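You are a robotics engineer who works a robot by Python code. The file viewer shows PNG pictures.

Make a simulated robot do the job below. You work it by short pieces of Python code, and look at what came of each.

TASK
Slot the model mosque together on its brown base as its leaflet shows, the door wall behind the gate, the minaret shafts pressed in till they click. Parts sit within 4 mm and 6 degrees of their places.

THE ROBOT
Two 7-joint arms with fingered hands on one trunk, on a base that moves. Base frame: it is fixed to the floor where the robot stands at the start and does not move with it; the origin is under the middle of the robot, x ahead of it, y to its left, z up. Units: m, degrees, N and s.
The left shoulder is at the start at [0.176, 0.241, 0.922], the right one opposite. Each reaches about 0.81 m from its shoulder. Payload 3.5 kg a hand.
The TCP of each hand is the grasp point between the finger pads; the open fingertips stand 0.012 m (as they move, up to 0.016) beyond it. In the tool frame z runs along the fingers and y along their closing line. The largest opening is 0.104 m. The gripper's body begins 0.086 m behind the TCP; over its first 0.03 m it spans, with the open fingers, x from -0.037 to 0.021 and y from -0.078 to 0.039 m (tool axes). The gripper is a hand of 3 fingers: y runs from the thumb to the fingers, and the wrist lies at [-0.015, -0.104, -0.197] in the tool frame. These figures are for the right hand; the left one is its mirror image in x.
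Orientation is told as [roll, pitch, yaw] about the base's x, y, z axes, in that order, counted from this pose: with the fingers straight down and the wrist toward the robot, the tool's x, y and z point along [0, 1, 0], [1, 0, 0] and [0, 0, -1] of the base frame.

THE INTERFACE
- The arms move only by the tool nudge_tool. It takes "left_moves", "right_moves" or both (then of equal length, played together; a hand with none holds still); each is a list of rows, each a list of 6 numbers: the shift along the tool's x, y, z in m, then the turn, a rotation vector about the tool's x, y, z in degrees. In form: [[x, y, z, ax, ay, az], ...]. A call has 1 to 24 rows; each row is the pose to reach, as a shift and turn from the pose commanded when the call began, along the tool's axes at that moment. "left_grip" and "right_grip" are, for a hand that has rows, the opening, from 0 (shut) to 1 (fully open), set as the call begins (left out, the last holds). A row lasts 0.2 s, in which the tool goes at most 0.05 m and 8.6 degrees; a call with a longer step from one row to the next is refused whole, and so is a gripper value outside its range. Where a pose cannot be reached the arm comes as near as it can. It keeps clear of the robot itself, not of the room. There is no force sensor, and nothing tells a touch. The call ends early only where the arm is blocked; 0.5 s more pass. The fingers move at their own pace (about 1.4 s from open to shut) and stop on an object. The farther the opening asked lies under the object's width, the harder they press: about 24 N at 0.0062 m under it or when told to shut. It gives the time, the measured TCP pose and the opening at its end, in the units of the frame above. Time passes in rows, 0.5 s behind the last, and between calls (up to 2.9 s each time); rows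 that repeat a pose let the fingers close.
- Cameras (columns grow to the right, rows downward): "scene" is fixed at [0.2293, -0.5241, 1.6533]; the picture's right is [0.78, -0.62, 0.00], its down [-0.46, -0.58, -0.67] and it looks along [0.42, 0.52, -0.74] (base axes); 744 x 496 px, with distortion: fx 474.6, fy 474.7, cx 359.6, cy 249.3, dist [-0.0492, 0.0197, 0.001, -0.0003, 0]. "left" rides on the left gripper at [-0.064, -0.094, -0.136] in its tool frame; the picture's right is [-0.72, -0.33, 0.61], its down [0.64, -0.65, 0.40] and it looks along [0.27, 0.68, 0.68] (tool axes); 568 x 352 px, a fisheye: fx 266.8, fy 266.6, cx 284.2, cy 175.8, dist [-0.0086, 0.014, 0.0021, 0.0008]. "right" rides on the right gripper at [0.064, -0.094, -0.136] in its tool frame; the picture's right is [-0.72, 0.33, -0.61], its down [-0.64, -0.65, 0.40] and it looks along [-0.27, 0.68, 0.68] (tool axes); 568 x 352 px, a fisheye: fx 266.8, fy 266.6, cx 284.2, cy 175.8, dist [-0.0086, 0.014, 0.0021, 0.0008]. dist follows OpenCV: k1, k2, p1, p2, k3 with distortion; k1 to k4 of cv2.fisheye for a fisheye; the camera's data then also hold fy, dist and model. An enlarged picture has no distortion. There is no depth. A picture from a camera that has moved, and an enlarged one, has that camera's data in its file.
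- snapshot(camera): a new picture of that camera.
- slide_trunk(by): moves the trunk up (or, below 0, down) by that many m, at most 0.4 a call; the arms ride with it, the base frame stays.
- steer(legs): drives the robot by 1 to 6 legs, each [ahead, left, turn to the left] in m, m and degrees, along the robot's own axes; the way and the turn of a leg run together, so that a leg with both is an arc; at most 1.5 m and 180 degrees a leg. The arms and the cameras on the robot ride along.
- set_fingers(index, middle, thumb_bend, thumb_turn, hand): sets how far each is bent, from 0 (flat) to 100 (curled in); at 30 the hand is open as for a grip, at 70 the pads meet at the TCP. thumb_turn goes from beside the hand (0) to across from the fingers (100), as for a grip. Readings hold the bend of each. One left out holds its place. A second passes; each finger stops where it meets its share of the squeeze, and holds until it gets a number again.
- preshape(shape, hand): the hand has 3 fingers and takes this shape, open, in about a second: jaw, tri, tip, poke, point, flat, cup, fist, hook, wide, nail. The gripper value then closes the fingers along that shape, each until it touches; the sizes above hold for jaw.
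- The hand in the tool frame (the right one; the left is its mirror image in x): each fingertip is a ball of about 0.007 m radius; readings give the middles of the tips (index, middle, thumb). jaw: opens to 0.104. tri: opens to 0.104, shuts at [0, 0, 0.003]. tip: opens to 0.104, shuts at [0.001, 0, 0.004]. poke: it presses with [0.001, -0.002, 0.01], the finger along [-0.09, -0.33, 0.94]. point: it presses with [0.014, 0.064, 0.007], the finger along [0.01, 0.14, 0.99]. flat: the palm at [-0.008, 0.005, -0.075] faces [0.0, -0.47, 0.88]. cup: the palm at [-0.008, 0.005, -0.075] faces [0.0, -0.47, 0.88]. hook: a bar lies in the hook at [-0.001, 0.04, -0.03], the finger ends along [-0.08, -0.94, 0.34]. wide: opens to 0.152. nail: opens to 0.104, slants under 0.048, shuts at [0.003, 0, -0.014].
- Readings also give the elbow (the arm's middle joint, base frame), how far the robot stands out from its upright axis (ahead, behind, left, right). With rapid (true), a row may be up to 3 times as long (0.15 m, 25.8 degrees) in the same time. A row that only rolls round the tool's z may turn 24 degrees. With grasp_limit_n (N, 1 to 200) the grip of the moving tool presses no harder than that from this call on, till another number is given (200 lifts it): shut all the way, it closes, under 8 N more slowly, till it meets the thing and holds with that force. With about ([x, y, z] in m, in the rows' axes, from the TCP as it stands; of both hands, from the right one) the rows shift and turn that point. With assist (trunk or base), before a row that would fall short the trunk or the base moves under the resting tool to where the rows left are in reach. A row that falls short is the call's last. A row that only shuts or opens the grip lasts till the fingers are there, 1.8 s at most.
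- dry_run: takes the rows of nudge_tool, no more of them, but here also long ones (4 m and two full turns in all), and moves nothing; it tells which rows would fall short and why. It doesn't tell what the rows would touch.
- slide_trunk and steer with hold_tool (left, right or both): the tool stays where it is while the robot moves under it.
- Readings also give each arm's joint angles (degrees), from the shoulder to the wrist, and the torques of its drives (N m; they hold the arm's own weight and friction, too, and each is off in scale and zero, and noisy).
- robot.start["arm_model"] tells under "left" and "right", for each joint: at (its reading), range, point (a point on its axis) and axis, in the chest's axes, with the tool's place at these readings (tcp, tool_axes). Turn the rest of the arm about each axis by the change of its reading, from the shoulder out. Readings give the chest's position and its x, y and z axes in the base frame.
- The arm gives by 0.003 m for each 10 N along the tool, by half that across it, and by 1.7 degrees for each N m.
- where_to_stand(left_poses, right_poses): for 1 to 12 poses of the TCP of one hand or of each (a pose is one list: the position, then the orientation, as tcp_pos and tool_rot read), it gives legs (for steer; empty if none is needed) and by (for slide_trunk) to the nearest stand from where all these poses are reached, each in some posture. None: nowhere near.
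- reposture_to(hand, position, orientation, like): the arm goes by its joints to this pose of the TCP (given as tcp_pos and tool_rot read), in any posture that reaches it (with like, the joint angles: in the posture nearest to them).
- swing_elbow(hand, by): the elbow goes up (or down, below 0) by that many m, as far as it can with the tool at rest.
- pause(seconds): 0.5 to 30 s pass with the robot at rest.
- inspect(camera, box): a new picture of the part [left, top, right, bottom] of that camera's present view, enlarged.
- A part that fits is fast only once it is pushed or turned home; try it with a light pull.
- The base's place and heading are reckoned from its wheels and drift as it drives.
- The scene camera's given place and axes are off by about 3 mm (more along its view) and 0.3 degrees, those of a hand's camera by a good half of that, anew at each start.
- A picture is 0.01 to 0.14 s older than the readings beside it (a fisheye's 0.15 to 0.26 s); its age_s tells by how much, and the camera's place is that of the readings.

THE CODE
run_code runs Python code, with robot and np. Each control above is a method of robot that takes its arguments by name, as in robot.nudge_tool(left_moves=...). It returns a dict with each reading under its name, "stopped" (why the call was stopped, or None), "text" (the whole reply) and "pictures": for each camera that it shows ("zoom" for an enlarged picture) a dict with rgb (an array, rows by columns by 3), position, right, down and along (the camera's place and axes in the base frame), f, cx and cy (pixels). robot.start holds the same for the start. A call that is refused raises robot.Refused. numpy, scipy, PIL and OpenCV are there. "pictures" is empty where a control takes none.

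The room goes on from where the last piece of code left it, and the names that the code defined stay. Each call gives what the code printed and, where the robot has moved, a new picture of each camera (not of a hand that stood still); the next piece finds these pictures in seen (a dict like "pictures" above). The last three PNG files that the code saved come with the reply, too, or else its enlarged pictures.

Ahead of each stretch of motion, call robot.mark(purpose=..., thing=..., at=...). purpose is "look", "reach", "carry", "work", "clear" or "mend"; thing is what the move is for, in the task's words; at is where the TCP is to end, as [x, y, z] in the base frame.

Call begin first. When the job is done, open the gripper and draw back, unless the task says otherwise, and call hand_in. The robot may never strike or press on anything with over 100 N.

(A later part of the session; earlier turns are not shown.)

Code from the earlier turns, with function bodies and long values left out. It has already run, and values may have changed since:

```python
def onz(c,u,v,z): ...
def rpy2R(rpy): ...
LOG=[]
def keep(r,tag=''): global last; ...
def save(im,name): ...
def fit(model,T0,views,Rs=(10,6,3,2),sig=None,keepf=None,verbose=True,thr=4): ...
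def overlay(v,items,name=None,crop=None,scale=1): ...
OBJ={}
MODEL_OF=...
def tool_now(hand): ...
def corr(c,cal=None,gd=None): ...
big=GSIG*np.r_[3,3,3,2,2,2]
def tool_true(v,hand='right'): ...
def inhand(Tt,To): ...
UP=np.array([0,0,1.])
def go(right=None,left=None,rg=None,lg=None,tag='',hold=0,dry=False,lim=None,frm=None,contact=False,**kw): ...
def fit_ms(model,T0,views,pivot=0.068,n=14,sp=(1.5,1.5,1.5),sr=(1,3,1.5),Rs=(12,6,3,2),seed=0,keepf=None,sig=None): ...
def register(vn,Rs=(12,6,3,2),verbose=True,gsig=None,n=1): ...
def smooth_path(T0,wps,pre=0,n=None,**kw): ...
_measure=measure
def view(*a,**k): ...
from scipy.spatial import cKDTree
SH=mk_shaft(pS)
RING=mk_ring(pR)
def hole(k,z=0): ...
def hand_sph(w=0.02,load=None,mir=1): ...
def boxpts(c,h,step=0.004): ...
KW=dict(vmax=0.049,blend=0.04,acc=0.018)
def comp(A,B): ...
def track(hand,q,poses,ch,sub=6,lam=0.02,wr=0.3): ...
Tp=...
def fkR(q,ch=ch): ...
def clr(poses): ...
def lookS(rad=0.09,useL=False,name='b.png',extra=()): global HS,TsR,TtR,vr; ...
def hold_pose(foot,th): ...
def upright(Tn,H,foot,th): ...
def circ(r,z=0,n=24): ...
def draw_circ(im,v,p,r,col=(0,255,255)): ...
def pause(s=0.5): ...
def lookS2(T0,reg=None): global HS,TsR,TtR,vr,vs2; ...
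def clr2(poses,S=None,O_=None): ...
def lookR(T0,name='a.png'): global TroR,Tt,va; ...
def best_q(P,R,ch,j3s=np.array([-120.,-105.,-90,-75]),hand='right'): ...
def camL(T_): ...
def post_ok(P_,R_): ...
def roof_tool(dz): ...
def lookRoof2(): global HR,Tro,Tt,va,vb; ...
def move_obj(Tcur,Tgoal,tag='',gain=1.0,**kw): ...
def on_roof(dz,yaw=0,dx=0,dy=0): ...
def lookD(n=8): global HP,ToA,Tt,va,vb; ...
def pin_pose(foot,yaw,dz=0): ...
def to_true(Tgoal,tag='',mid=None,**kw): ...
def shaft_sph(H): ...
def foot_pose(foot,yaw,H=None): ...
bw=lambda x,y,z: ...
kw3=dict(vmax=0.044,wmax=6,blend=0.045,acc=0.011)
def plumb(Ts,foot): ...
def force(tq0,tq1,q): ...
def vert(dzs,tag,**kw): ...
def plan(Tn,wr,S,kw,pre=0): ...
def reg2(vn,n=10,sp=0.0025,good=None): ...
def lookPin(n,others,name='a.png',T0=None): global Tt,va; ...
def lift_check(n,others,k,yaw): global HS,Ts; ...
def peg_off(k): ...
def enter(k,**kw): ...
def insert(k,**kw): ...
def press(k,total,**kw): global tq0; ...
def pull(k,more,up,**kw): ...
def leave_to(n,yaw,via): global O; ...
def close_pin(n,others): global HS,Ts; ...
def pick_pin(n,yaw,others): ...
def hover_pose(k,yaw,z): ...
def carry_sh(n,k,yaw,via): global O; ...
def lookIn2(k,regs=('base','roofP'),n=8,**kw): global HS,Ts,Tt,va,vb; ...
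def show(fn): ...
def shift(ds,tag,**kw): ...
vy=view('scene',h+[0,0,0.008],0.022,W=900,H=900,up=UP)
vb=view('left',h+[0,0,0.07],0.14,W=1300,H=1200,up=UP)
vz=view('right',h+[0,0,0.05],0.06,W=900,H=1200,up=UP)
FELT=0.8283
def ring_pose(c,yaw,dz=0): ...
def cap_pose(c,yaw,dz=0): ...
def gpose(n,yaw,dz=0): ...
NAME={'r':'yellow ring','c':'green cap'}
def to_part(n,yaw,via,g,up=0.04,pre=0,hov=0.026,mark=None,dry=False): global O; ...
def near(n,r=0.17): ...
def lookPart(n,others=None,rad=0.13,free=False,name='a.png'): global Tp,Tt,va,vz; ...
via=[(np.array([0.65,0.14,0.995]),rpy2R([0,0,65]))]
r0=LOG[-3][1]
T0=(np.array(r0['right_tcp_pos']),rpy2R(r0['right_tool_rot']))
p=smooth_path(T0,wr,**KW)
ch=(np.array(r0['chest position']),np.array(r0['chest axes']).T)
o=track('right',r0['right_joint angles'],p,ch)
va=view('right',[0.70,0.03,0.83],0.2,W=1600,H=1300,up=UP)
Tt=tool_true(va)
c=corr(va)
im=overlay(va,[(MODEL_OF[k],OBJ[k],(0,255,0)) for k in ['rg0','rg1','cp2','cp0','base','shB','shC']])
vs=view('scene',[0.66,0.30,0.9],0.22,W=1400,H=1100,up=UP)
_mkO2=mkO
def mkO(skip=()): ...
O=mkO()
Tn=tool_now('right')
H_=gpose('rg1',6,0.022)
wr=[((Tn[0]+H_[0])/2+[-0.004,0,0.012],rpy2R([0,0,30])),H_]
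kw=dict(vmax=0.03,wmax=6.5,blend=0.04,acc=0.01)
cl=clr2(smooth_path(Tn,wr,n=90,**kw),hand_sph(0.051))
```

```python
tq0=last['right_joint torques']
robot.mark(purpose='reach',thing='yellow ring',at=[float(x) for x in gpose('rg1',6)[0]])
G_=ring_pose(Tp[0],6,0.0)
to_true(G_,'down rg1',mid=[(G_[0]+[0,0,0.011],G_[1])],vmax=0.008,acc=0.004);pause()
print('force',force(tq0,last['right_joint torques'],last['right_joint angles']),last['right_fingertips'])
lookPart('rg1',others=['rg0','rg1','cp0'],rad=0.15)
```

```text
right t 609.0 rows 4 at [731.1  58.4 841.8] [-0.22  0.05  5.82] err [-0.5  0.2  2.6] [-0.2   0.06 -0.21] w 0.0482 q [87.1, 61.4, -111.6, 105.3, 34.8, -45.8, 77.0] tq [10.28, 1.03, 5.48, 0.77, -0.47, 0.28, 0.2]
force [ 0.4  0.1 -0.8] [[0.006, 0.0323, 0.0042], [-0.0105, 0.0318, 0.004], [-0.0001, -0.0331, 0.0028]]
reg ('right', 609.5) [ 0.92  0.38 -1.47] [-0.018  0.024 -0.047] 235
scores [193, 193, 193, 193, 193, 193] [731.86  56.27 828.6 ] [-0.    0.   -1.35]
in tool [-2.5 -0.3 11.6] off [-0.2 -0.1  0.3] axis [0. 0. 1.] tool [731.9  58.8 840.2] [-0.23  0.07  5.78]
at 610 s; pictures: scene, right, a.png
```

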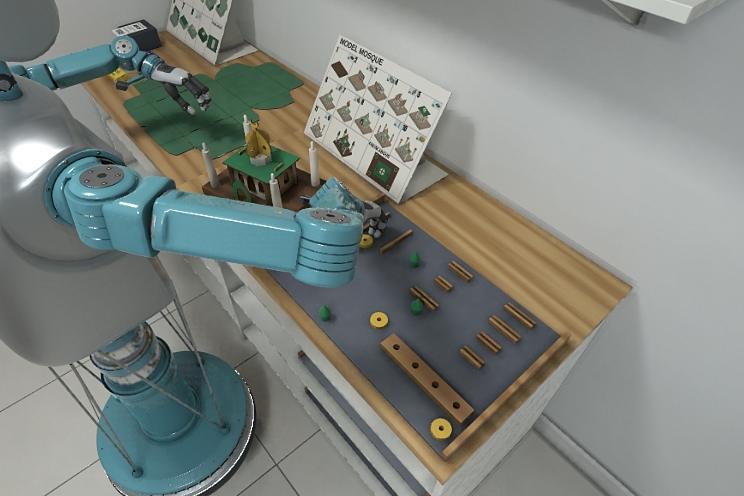

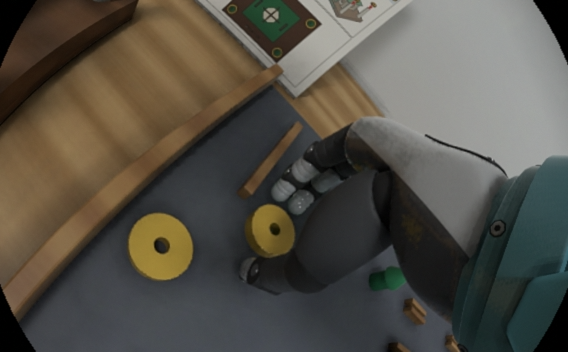

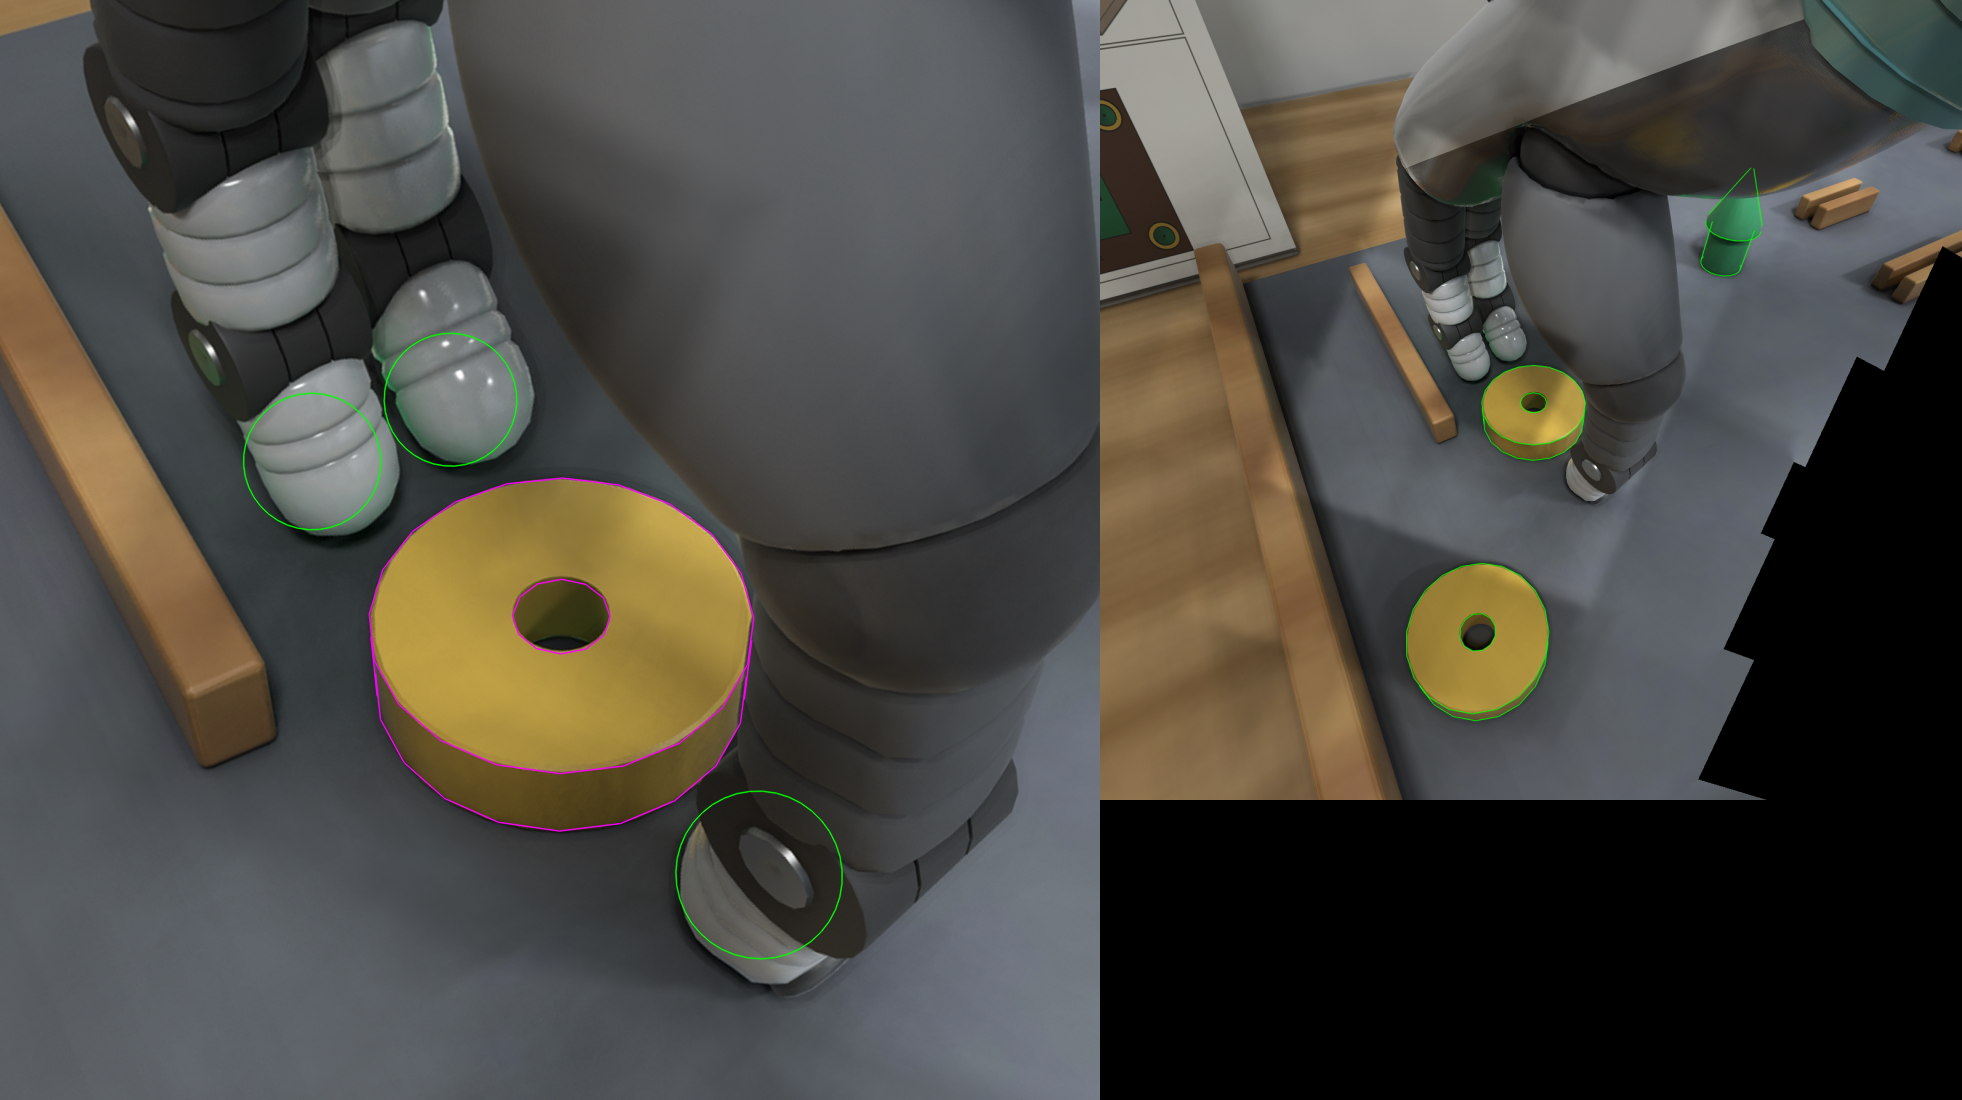

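```python
r=keep(robot.nudge_tool(right_moves=[[0,0,0.001,0,0,0]]*5,right_grip=0.24,grasp_limit_n=3.5),'grip ring');print(r['clock'],r['right_fingertips'],r['right_width'])
pause();print('force',force(tq0,last['right_joint torques'],last['right_joint angles']),last['right_fingertips'],last['right_width'])
lookPart('rg1',others=['rg0','cp0'],rad=0.15,free=True)
```

```text
610.8 [[0.006, 0.0224, 0.0044], [-0.0112, 0.0238, 0.0042], [-0.0007, -0.0237, 0.0034]] 0.0312
force [ 0.4  0.  -0.5] [[0.006, 0.0224, 0.0044], [-0.0111, 0.0231, 0.0031], [-0.0007, -0.0237, 0.0034]] 0.0322
reg ('right', 611.3) [ 0.51  0.45 -0.92] [-0.025 -0.025 -0.201] 167
scores [132, 132, 132, 132, 132, 132] [730.82  56.36 829.95] [-0.23 -0.28 -1.35]
in tool [-2.4 -1.2  9.6] off [-1.2  0.   1.6] axis [-0.005  0.004  1.   ] tool [731.8  58.9 839.5] [-0.13  0.01  5.82]
at 611 s; pictures: scene, right, a.png
```

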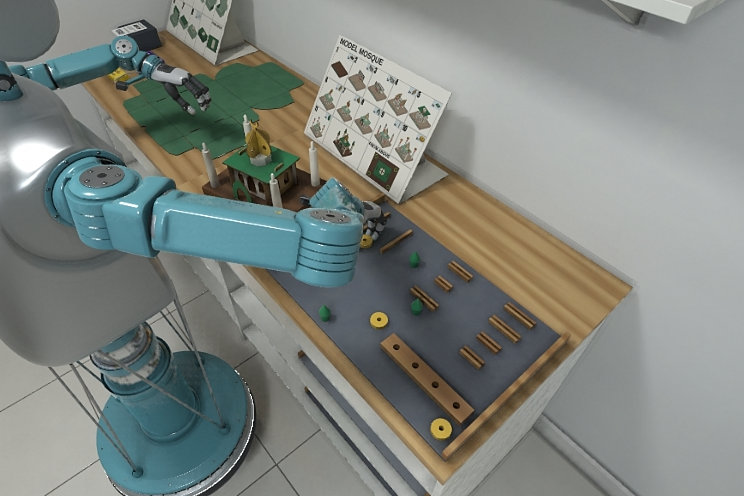

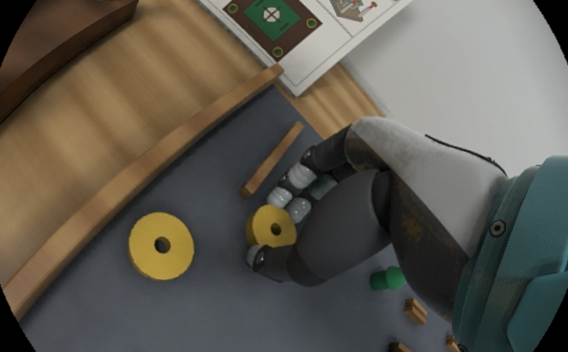

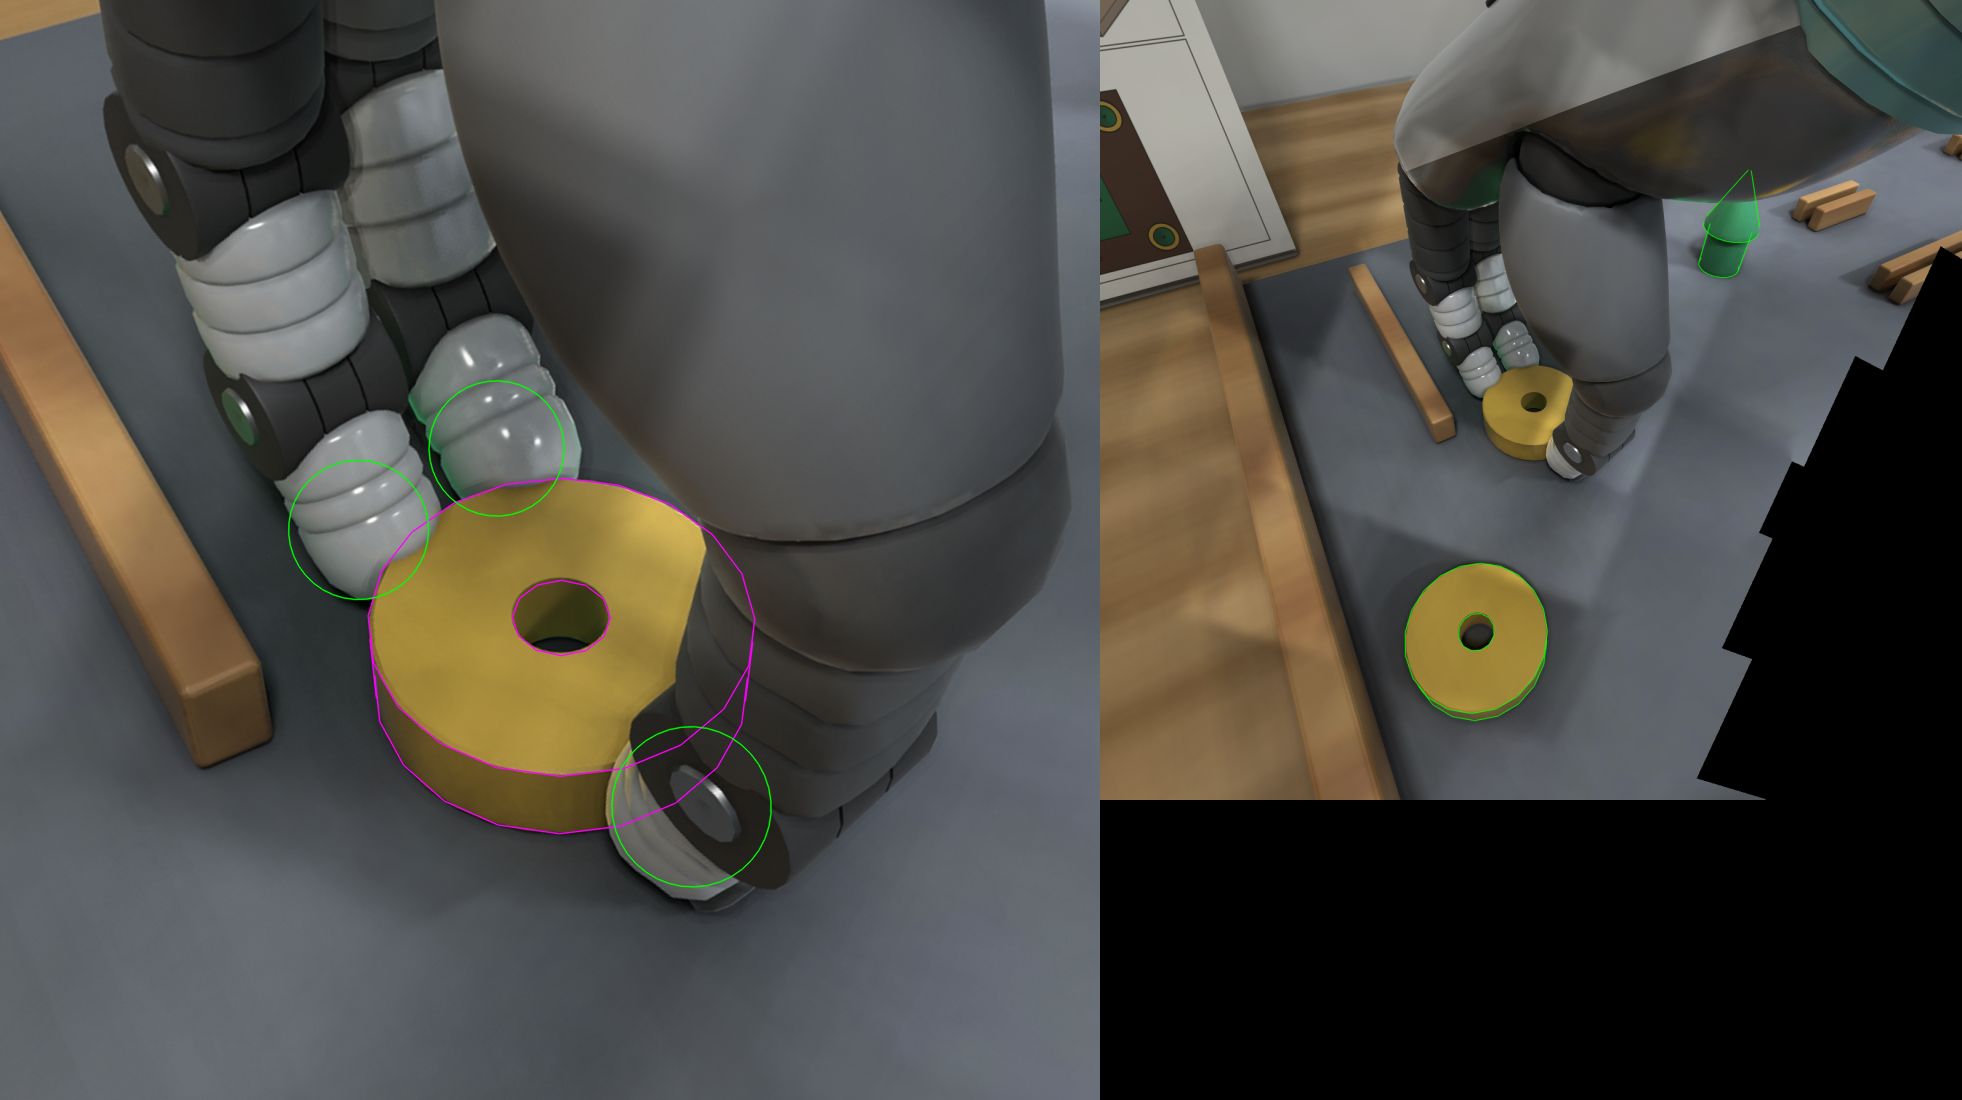

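```python
HP=inhand(Tt,Tp);LOADM=RING
robot.mark(purpose='carry',thing='yellow ring',at=[float(x) for x in hole('A',0)+[0,0,0.121]])
vert([0.003,0.010,0.019,0.027],'lift rg1');pause()
def lookHeld(name='a.png',n=4):
    global HP,vz
    Tn=tool_now('right');Te=comp(Tn,HP)
    vz=view('right',Te[0]+[0,0,0.012],0.045,W=1000,H=1000,up=UP);vz['occ']=False;Tq=tool_true(vz)
    T_=fit_ms(LOADM,comp(Tq,HP),[vz],pivot=0.006,n=n,sp=(0.7,0.7,0.7),sr=(1.5,1.5,0),Rs=(20,10,5,3,2),sig=(2,2,2,4,4,0.01))
    HP=inhand(Tq,T_);print('held',np.round(HP[0]*1000,1),'axis',np.round(HP[1][:,2],3),last['right_fingertips'])
    save(overlay(vz,[(LOADM,T_,(255,0,255))]),name)
lookHeld()
```

```text
lift rg1 t 612.5 tcp [0.7305, 0.0592, 0.8667] tips [[0.006, 0.0224, 0.0044], [-0.0111, 0.0231, 0.0031], [-0.0007, -0.0237, 0.0034]] force [-0.1  0.1  0.1]
scores [135, 135, 135, 135] [730.68  56.52 856.99] [-0.74 -0.4  -1.31]
held [-2.4 -1.1  9.8] axis [ 0.011 -0.006 -1.   ] [[0.006, 0.0224, 0.0044], [-0.0111, 0.0231, 0.0031], [-0.0007, -0.0237, 0.0034]]
at 613 s; pictures: scene, right, a.png
```

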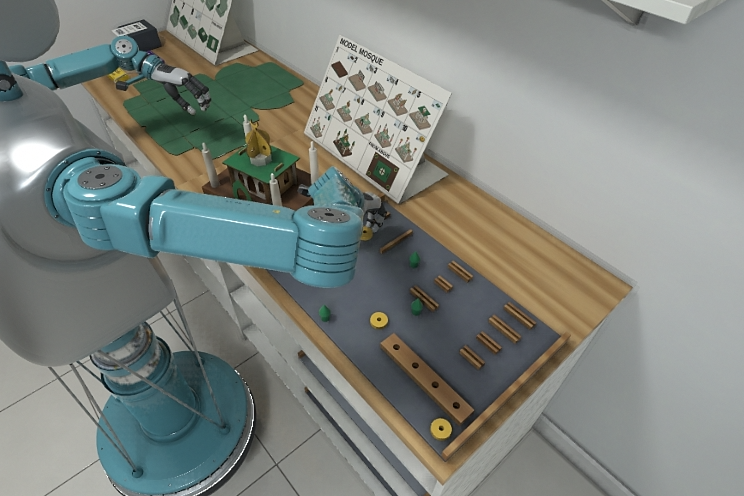

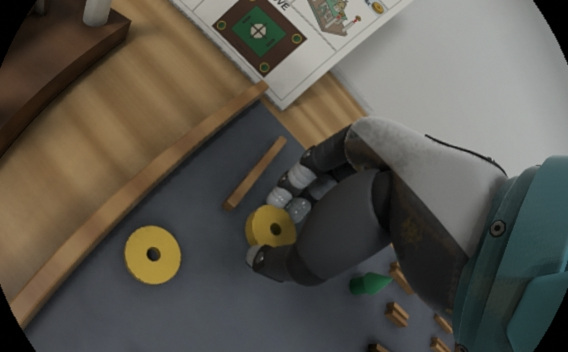

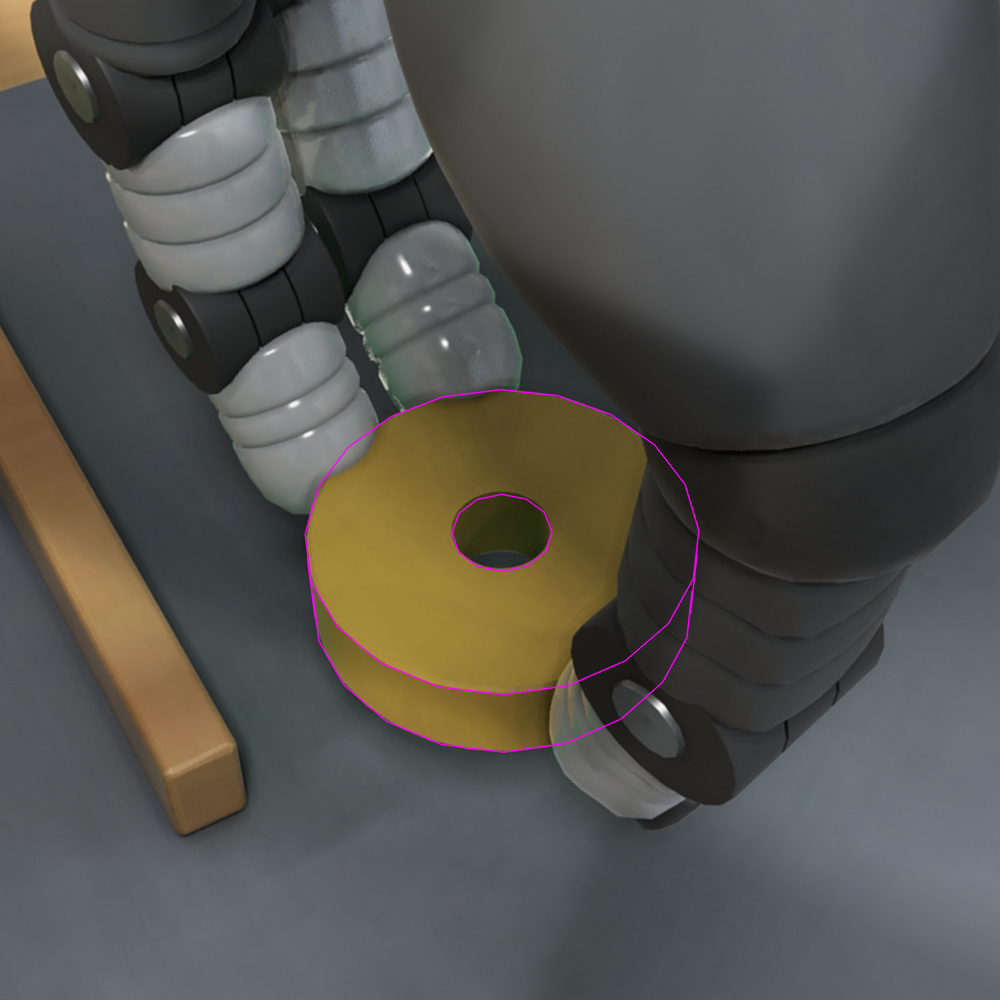

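```python
def on_pose(k,yaw,z):
    R_=rpy2R([0,0,yaw]);return hole(k,0)+[0,0,z]-R_@HP[0],R_
def carry_part(n,k,yaw,via,gap=0.010,dry=False,kw=None,lift=None):
    global O
    kw=kw or kw3;Tn=tool_now('right');O=mkO((n,));load='ring' if n[0]=='r' else 'cap'
    H_=on_pose(k,yaw,0.132+gap)
    wr=([(Tn[0]+[0,0,lift],Tn[1],0.02)] if lift else [])+via+[(H_[0]+[0,0,0.03],H_[1]),(H_[0],H_[1],0.016)]
    S_=hand_sph(0.034 if load=='ring' else 0.017,load);p=plan(Tn,wr,S_,kw);cl=clr2(smooth_path(Tn,wr,n=90,**kw)[5:],S_)
    bad={k_:v for k_,v in cl.items() if v[0]<(12 if k_!='sh'+k else 2) and v[1]>3}
    if len(p)>24 or bad or dry: print('not run',bad);return False
    robot.mark(purpose='carry',thing=NAME[n[0]],at=[float(x) for x in on_pose(k,yaw,0.11 if load=='ring' else 0.119)[0]])
    if go(right=wr,frm=Tn,tag='carry '+n,**kw) is None: return False
    pause();OBJ.pop(n,None);return True
via=[(np.array([0.735,0.085,0.97]),rpy2R([0,0,12])),(np.array([0.745,0.22,1.04]),rpy2R([0,0,28])),(np.array([0.735,0.40,1.04]),rpy2R([0,0,48]))]
carry_part('rg1','A',55,via,dry=True)
```

```text
rows 18 {'dome': (30, 61), 'rg0': (44, 0), 'shA': (10, 89), 'bars': (20, 0)} q end [100, 0, -99, 69, 78, -50, 31] margin 23 j6max -49 err 0.2 acc 17
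not run {}
at 613 s; pictures: none, as the robot has not moved
```

```python
SHT=SH
def lookOn(k,second='left',regs=('base','roofP'),regL=('roofP','base'),n=4,name='a.png',pinvis=True):
    """held ring/cap against the pin of shaft k"""
    global va,vb,vz,vy,Tt,Tp,HP,Tsh,OFF
    h=hole(k,0);Te=comp(tool_now('right'),HP);S0=(h,OBJ['sh'+k][1])
    va=view('right',h+[0,0,0.06],0.14,W=1400,H=1300,up=UP);register([(va,list(regs)+['sh'+k])],gsig=big);Tt=tool_true(va)
    vz=view('right',h+[0,0,0.112],0.05,W=950,H=1200,up=UP);vz['occ']=False;vs_=[vz]
    if second=='left':
        vb=view('left',h+[0,0,0.07],0.14,W=1300,H=1200,up=UP);register([(vb,list(regL)+['sh'+k])],gsig=big,n=3)
    if second:
        vy=view(second,h+[0,0,0.125],0.042,W=950,H=1200,up=UP);vy['occ']=False;vs_.append(vy)
    Tp=fit_ms(LOADM,comp(Tt,HP),vs_,pivot=0.006,n=n,sp=(0.7,0.7,0.7),sr=(1,1,0),Rs=(20,10,5,3,2),sig=(2,2,2,3,3,0.01))
    zc=min((Tp[0]-h)[2]-0.02,0.109)
    Tsh=fit(SH,S0,vs_,Rs=(8,4,2),sig=(0.7,0.7,0.3,0.4,0.4,0.01),verbose=False)
    pin=Tsh[0]+Tsh[1][:,2]*0.132;OFF=Tp[0]-pin
    HP=inhand(Tt,Tp);print('pin vs nominal',np.round((pin-h-[0,0,0.132])*1000,1),'part bottom vs pin top',np.round(OFF*1000,1),'axis',np.round(Tp[1][:,2],3),'held',np.round(HP[0]*1000,1),'tq',last['right_joint torques'])
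    save(np.hstack([overlay(v_,[(LOADM,Tp,(255,0,255)),(SH,Tsh,(0,255,255))]) for v_ in vs_]),name)
if carry_part('rg1','A',55,via): lookOn('A')
```

```text
rows 18 {'dome': (30, 61), 'rg0': (44, 0), 'shA': (10, 89), 'bars': (20, 0)} q end [100, 0, -99, 69, 78, -50, 31] margin 23 j6max -49 err 0.2 acc 17
right t 617.0 rows 18 at [693.  503.6 996.5] [-0.1  -0.22 55.14] err [-3.5  0.5  0.5] [ 0.12 -0.21  0.14] w 0.029 q [101.0, -0.2, -99.8, 69.7, 78.4, -49.0, 31.9] tq [15.0, 1.27, 5.22, -0.3, -0.27, 0.54, 0.19]
reg ('right', 617.5) [ 1.92 -0.7   0.87] [ 0.257  0.084 -0.086] 368
reg ('left', 617.5) [ 3.98 -0.53  0.83] [ 0.005  0.155 -0.021] 538
scores [189, 189, 187, 138] [696.49 501.89 986.06] [ 1.28  0.85 47.87]
pin vs nominal [ 0.8 -0.1 -0. ] part bottom vs pin top [-2.2  1.2 10. ] axis [ 0.026 -0.004  1.   ] held [-2.2 -0.2 11.4] tq [15.48, 0.96, 5.51, -0.42, -0.19, 0.49, 0.15]
at 617 s; pictures: scene, right, a.png
```

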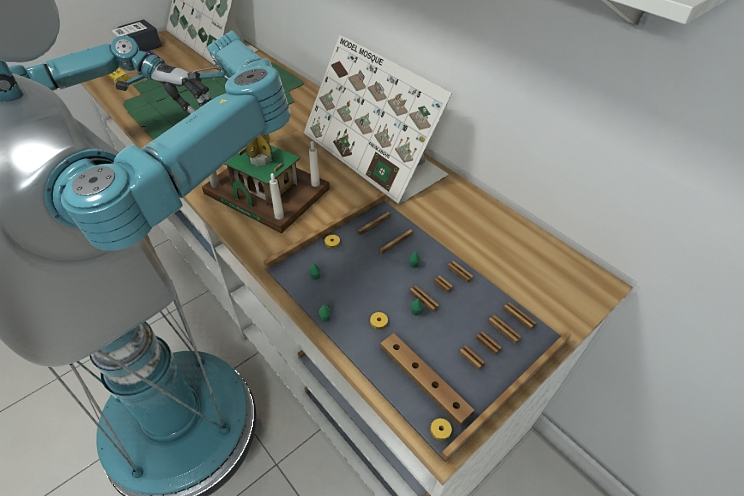

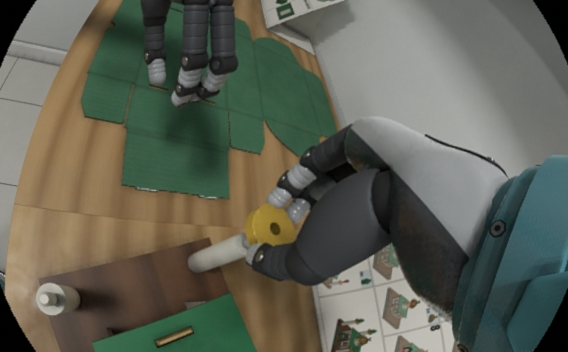

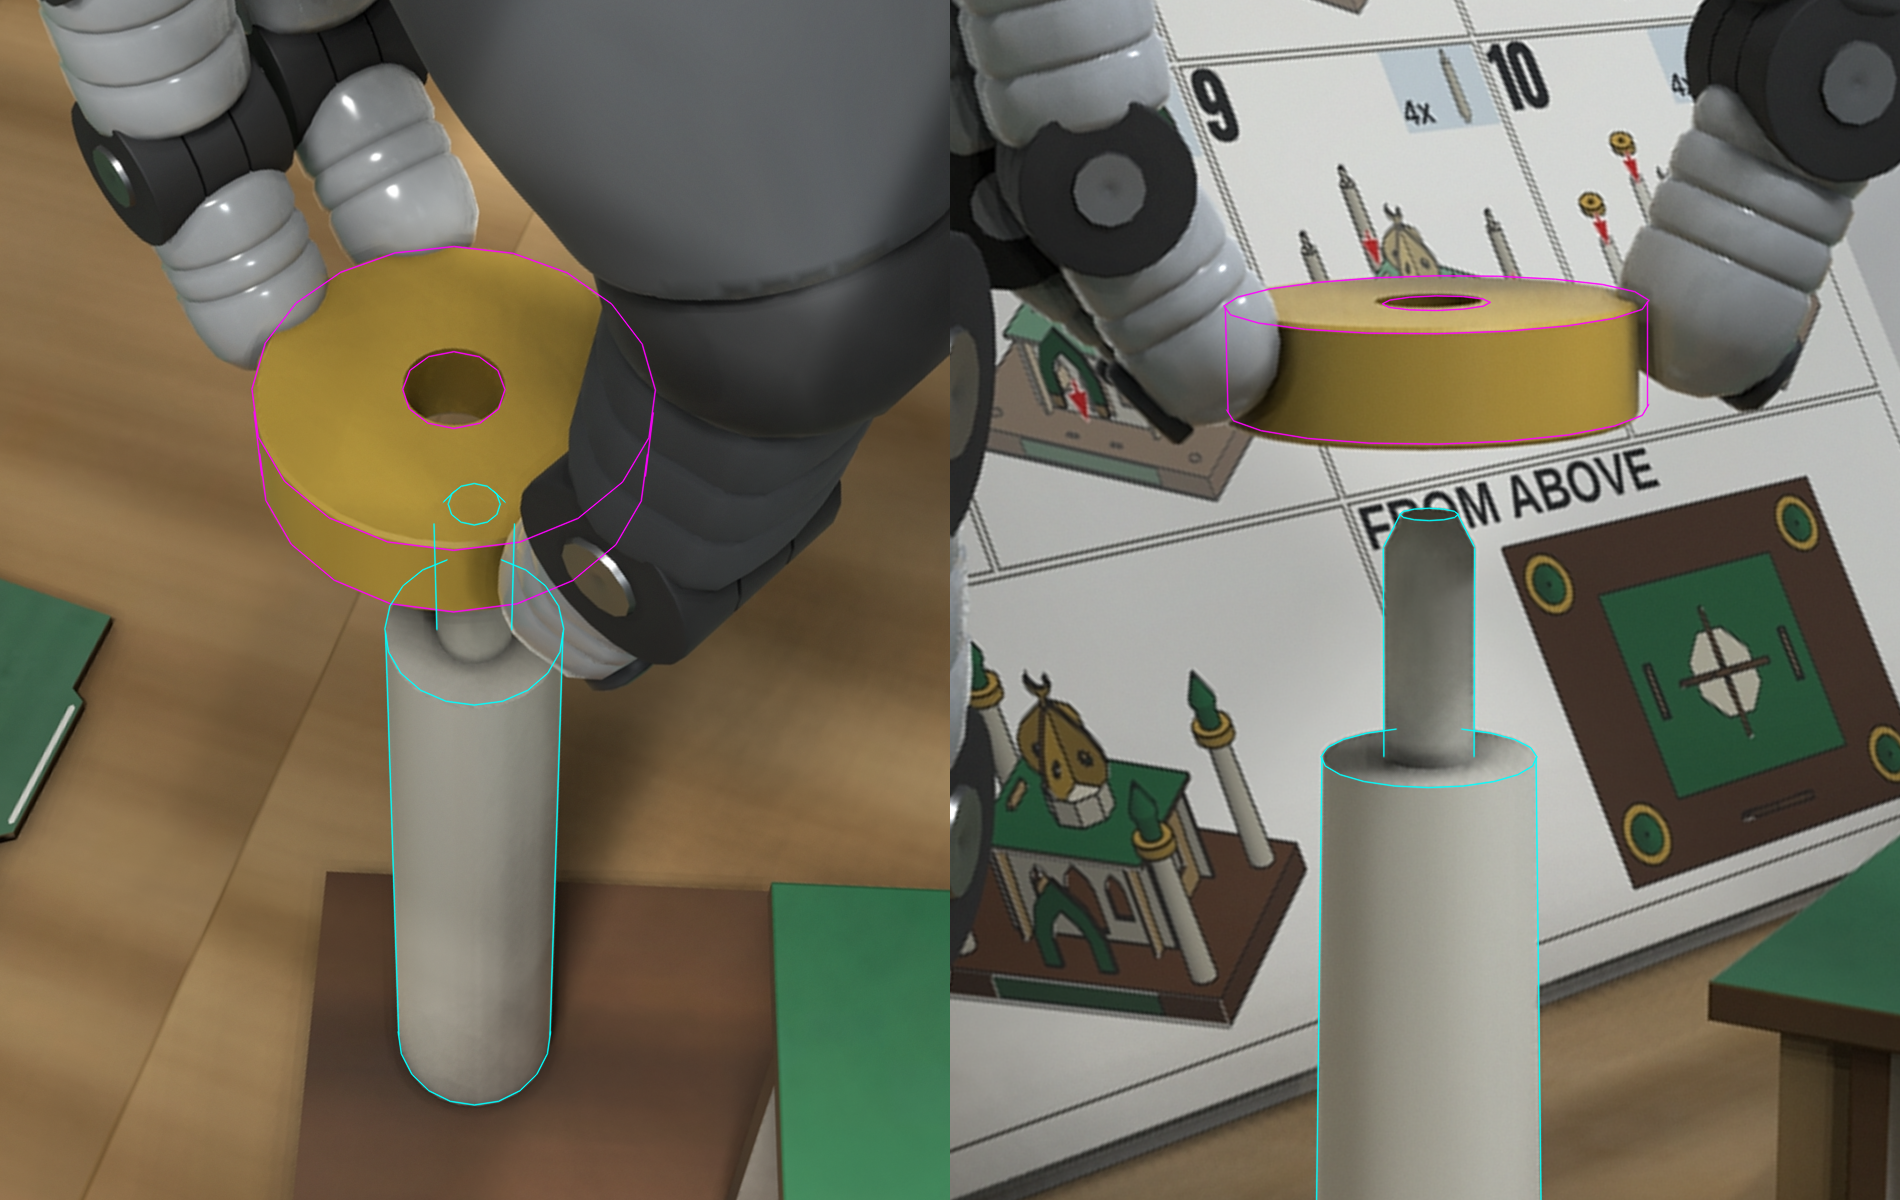

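```python
def chroma(v,kind):
    w=dict(v);a=v['rgb'].astype(np.float32)+4;s=a.sum(2)
    c=(a[...,0]+a[...,1]-2*a[...,2])/s*330 if kind=='y' else (2*a[...,1]-a[...,0]-a[...,2])/s*330+20
    w['rgb']=np.repeat(np.clip(c,0,255).astype(np.uint8)[...,None],3,2)
    for k_ in list(w):
        if k_ not in v or k_.startswith('_') or k_ in('g','gray','grad'): w.pop(k_)
    return w
print(list(vy.keys()));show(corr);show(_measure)
T2=fit_ms(LOADM,Tp,[vz,vy,chroma(vz,'y'),chroma(vy,'y')],pivot=0.006,n=3,sp=(0.7,0.7,0.7),sr=(1,1,0),Rs=(12,6,3,2),sig=(2,2,2,3,3,0.01))
print(np.round((T2[0]-Tsh[0]-Tsh[1][:,2]*0.132)*1000,1))
save(np.hstack([overlay(v_,[(LOADM,T2,(255,0,255))])[150:750] for v_ in (chroma(vz,'y'),chroma(vy,'y'))]),'a.png')
```

```text
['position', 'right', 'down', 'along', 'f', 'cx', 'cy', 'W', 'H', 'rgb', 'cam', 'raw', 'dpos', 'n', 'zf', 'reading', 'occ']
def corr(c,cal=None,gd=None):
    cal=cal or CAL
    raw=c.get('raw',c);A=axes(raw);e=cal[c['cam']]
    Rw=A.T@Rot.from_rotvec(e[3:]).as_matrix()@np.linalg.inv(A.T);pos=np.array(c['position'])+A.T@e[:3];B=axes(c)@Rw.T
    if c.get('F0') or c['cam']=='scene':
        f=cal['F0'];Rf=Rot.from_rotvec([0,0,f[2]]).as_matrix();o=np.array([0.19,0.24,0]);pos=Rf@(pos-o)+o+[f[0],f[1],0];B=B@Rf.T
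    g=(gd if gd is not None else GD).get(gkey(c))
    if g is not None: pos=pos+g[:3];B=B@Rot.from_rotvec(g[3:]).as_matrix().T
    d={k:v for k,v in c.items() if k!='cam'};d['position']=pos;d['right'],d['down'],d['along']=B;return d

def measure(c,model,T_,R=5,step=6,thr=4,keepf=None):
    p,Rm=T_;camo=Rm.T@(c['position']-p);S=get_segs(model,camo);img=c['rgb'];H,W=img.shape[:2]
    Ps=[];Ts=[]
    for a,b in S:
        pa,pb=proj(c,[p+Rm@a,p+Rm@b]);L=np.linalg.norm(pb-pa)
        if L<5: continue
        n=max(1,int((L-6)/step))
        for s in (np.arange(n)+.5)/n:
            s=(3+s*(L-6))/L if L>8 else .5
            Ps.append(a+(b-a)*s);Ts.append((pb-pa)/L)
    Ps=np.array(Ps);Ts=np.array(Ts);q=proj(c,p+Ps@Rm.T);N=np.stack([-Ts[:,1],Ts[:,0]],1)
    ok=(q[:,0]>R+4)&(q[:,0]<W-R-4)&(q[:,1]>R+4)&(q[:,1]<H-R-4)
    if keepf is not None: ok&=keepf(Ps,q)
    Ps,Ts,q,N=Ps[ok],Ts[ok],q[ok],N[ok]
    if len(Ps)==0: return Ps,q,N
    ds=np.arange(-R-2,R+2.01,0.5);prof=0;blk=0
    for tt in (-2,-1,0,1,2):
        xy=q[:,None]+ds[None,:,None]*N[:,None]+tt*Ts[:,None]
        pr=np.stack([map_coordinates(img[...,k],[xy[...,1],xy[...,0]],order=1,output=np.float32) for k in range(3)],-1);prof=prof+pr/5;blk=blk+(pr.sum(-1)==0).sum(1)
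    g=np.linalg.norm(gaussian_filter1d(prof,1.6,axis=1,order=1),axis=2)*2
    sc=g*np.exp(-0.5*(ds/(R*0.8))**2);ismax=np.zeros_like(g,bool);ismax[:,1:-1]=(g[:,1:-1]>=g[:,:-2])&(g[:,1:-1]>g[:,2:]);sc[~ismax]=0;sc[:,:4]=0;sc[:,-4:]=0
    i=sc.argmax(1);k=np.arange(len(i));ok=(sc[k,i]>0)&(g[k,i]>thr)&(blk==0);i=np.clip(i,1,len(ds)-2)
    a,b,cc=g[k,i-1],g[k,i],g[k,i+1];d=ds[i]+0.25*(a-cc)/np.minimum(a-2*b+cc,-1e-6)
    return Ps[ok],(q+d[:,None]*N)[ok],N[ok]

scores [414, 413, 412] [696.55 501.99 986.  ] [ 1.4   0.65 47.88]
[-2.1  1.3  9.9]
at 617 s; pictures: a.png
```

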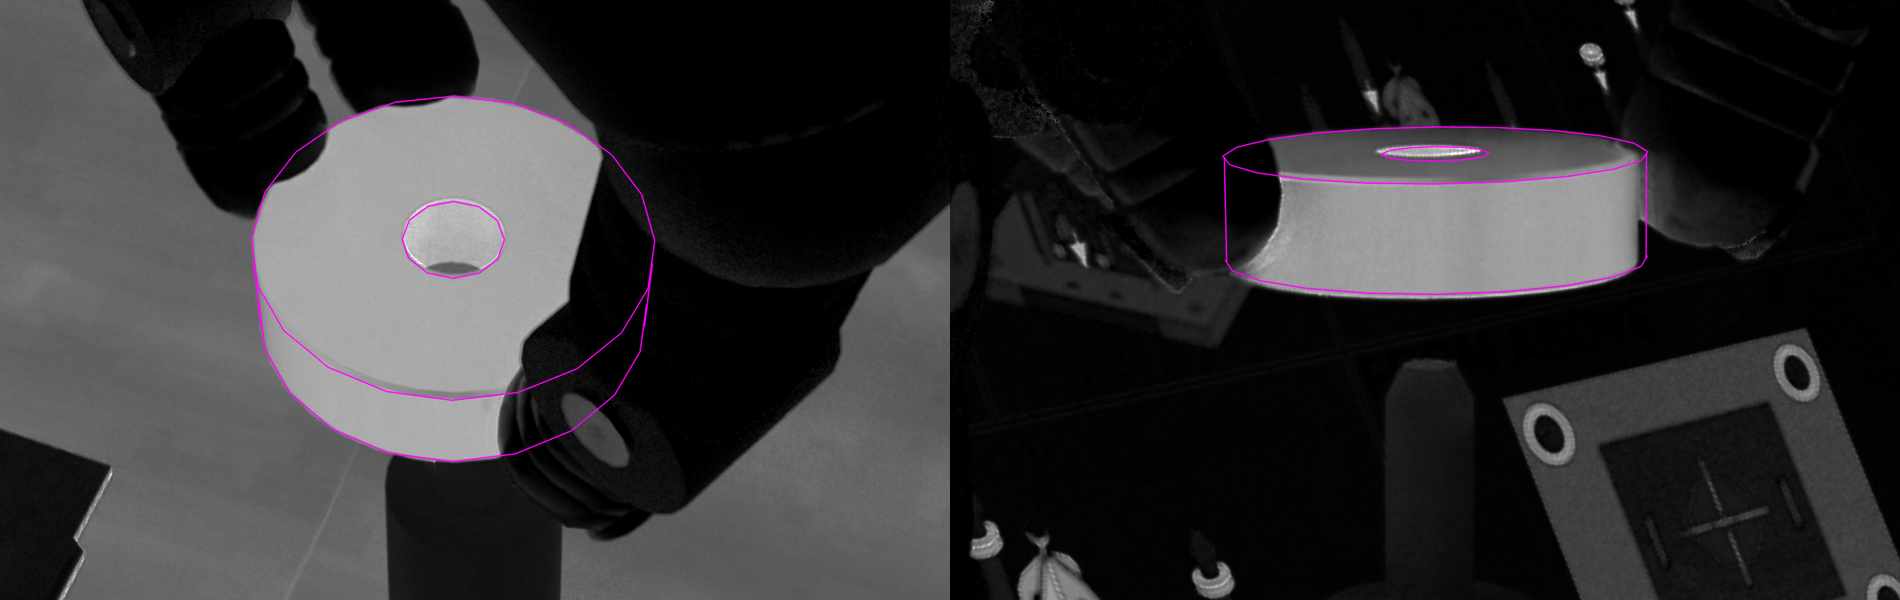

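```python
tq0=last['right_joint torques']
shift([[0.0009,-0.0009,-0.003],[0.0015,-0.0015,-0.0065],[0.0016,-0.0016,-0.0083]],'align ring A');pause();lookOn('A')
```

```text
align ring A t 618.4 tcp [0.6958, 0.5024, 0.988] tips [[0.006, 0.0224, 0.0044], [-0.0115, 0.0228, 0.0038], [0.0014, -0.0219, 0.0029]] force [ 0.3  1.4 -1.4]
reg ('right', 618.9) [ 0.19 -1.33  0.86] [0.183 0.089 0.024] 367
reg ('left', 618.9) [ 3.98 -0.54  0.79] [ 0.003  0.152 -0.021] 530
scores [190, 189, 189, 189] [698.18 500.62 976.87] [ 1.42  0.61 47.87]
pin vs nominal [ 0.7 -0.   0. ] part bottom vs pin top [-0.4 -0.2  0.7] axis [ 0.026 -0.009  1.   ] held [-2.2  0.  11.5] tq [15.57, 0.16, 5.51, -0.38, -0.19, 0.47, 0.16]
at 619 s; pictures: scene, right, a.png
```

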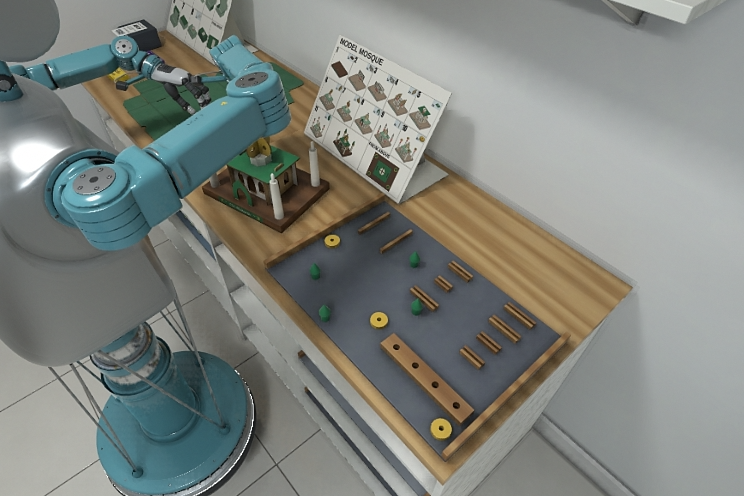

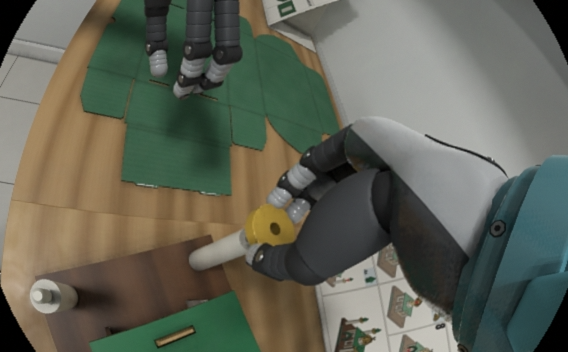

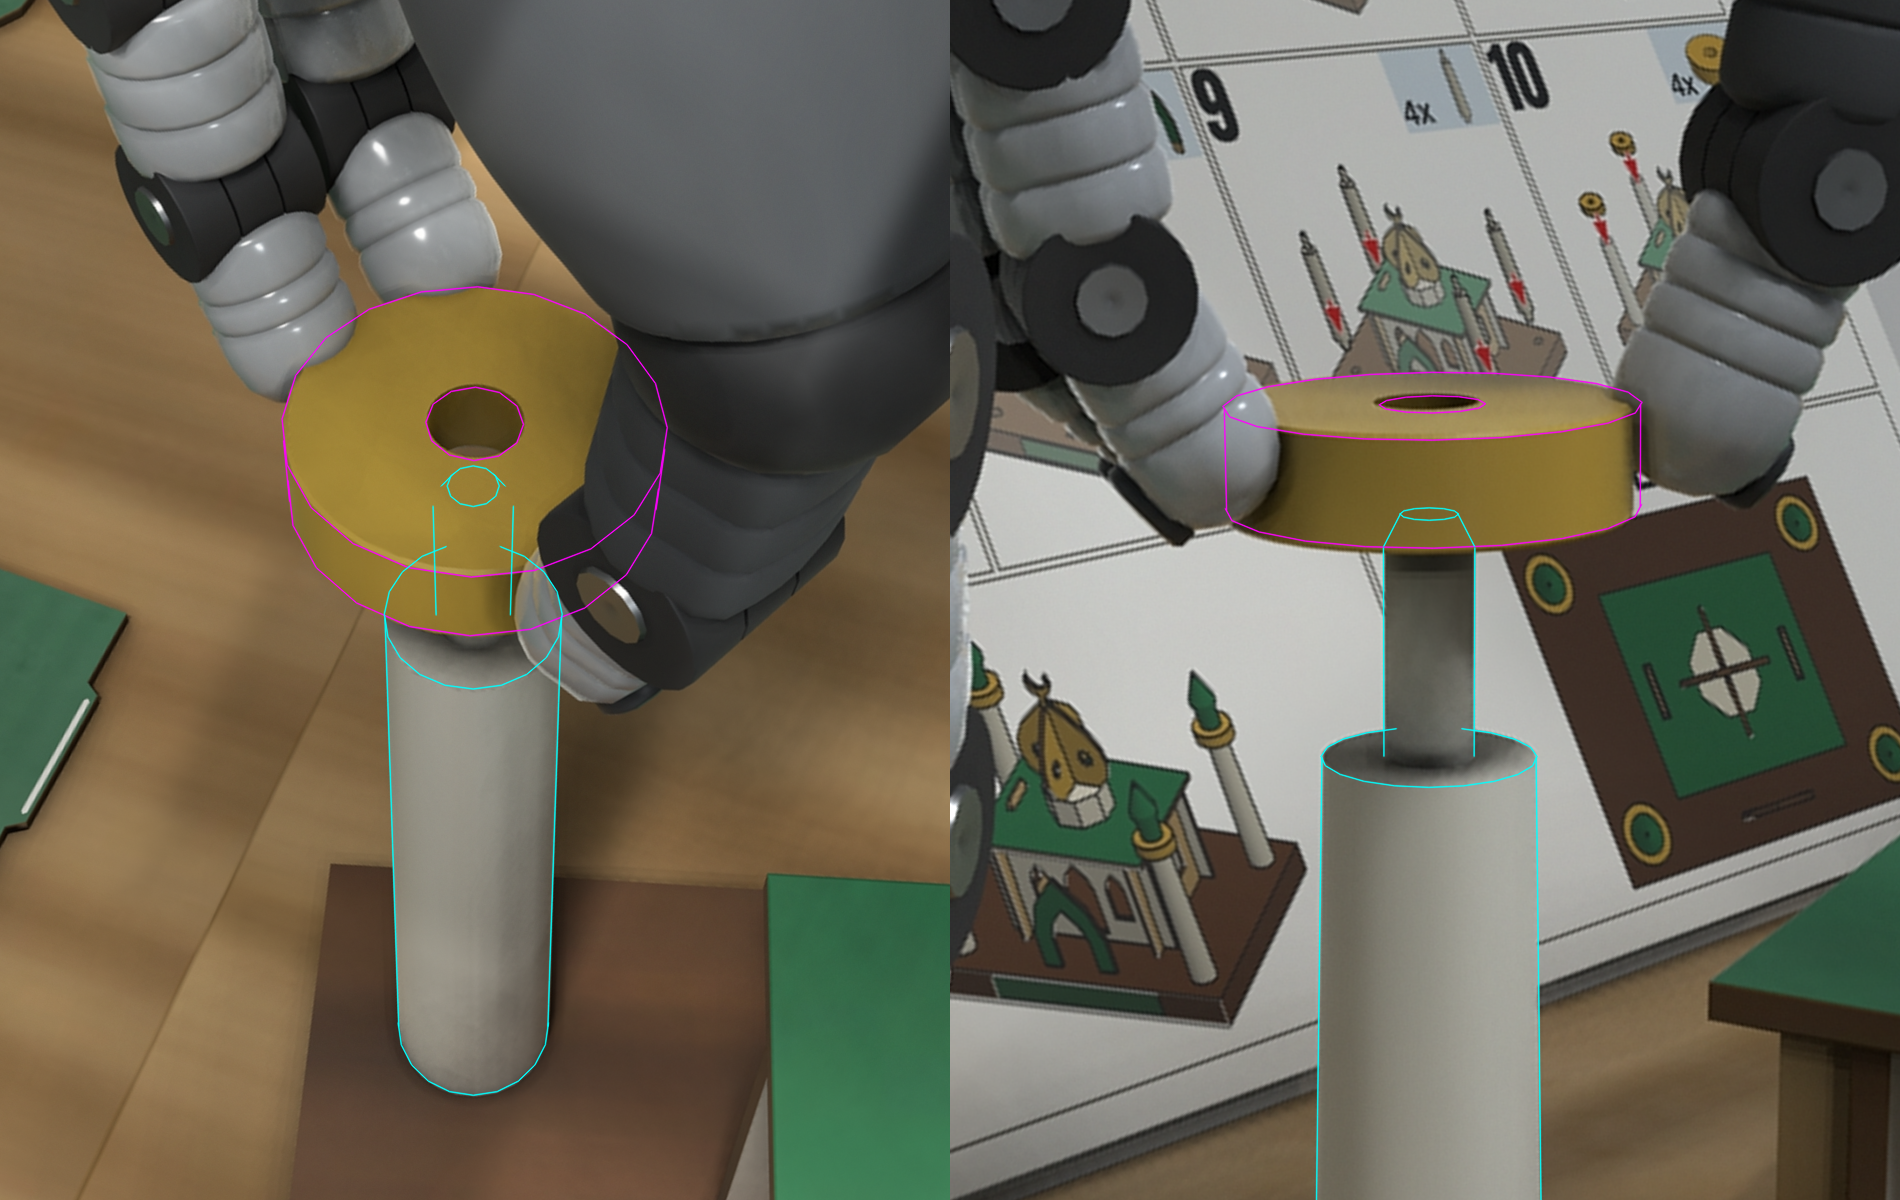

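```python
tq0=last['right_joint torques']
shift([[0,0,-0.002],[0,0,-0.005],[0,0,-0.008]],'enter ring A');pause();lookOn('A')
```

```text
enter ring A t 619.8 tcp [0.6956, 0.5014, 0.9798] tips [[0.006, 0.0224, 0.0044], [-0.0115, 0.0228, 0.0038], [0.0014, -0.0219, 0.0029]] force [ 0.5  0.3 -0.9]
reg ('right', 620.3) [1.04 0.8  0.47] [ 0.178 -0.032 -0.085] 362
reg ('left', 620.3) [ 3.98 -0.5   0.79] [ 0.004  0.152 -0.023] 523
scores [200, 200, 200, 199] [698.06 499.97 968.96] [ 1.42  0.51 47.83]
pin vs nominal [ 0.7 -0.   0. ] part bottom vs pin top [-0.4 -0.8 -7.2] axis [ 0.024 -0.01   1.   ] held [-2.3  0.2 11.7] tq [15.32, 0.74, 5.31, -0.38, -0.16, 0.47, 0.14]
at 620 s; pictures: scene, right, a.png
```

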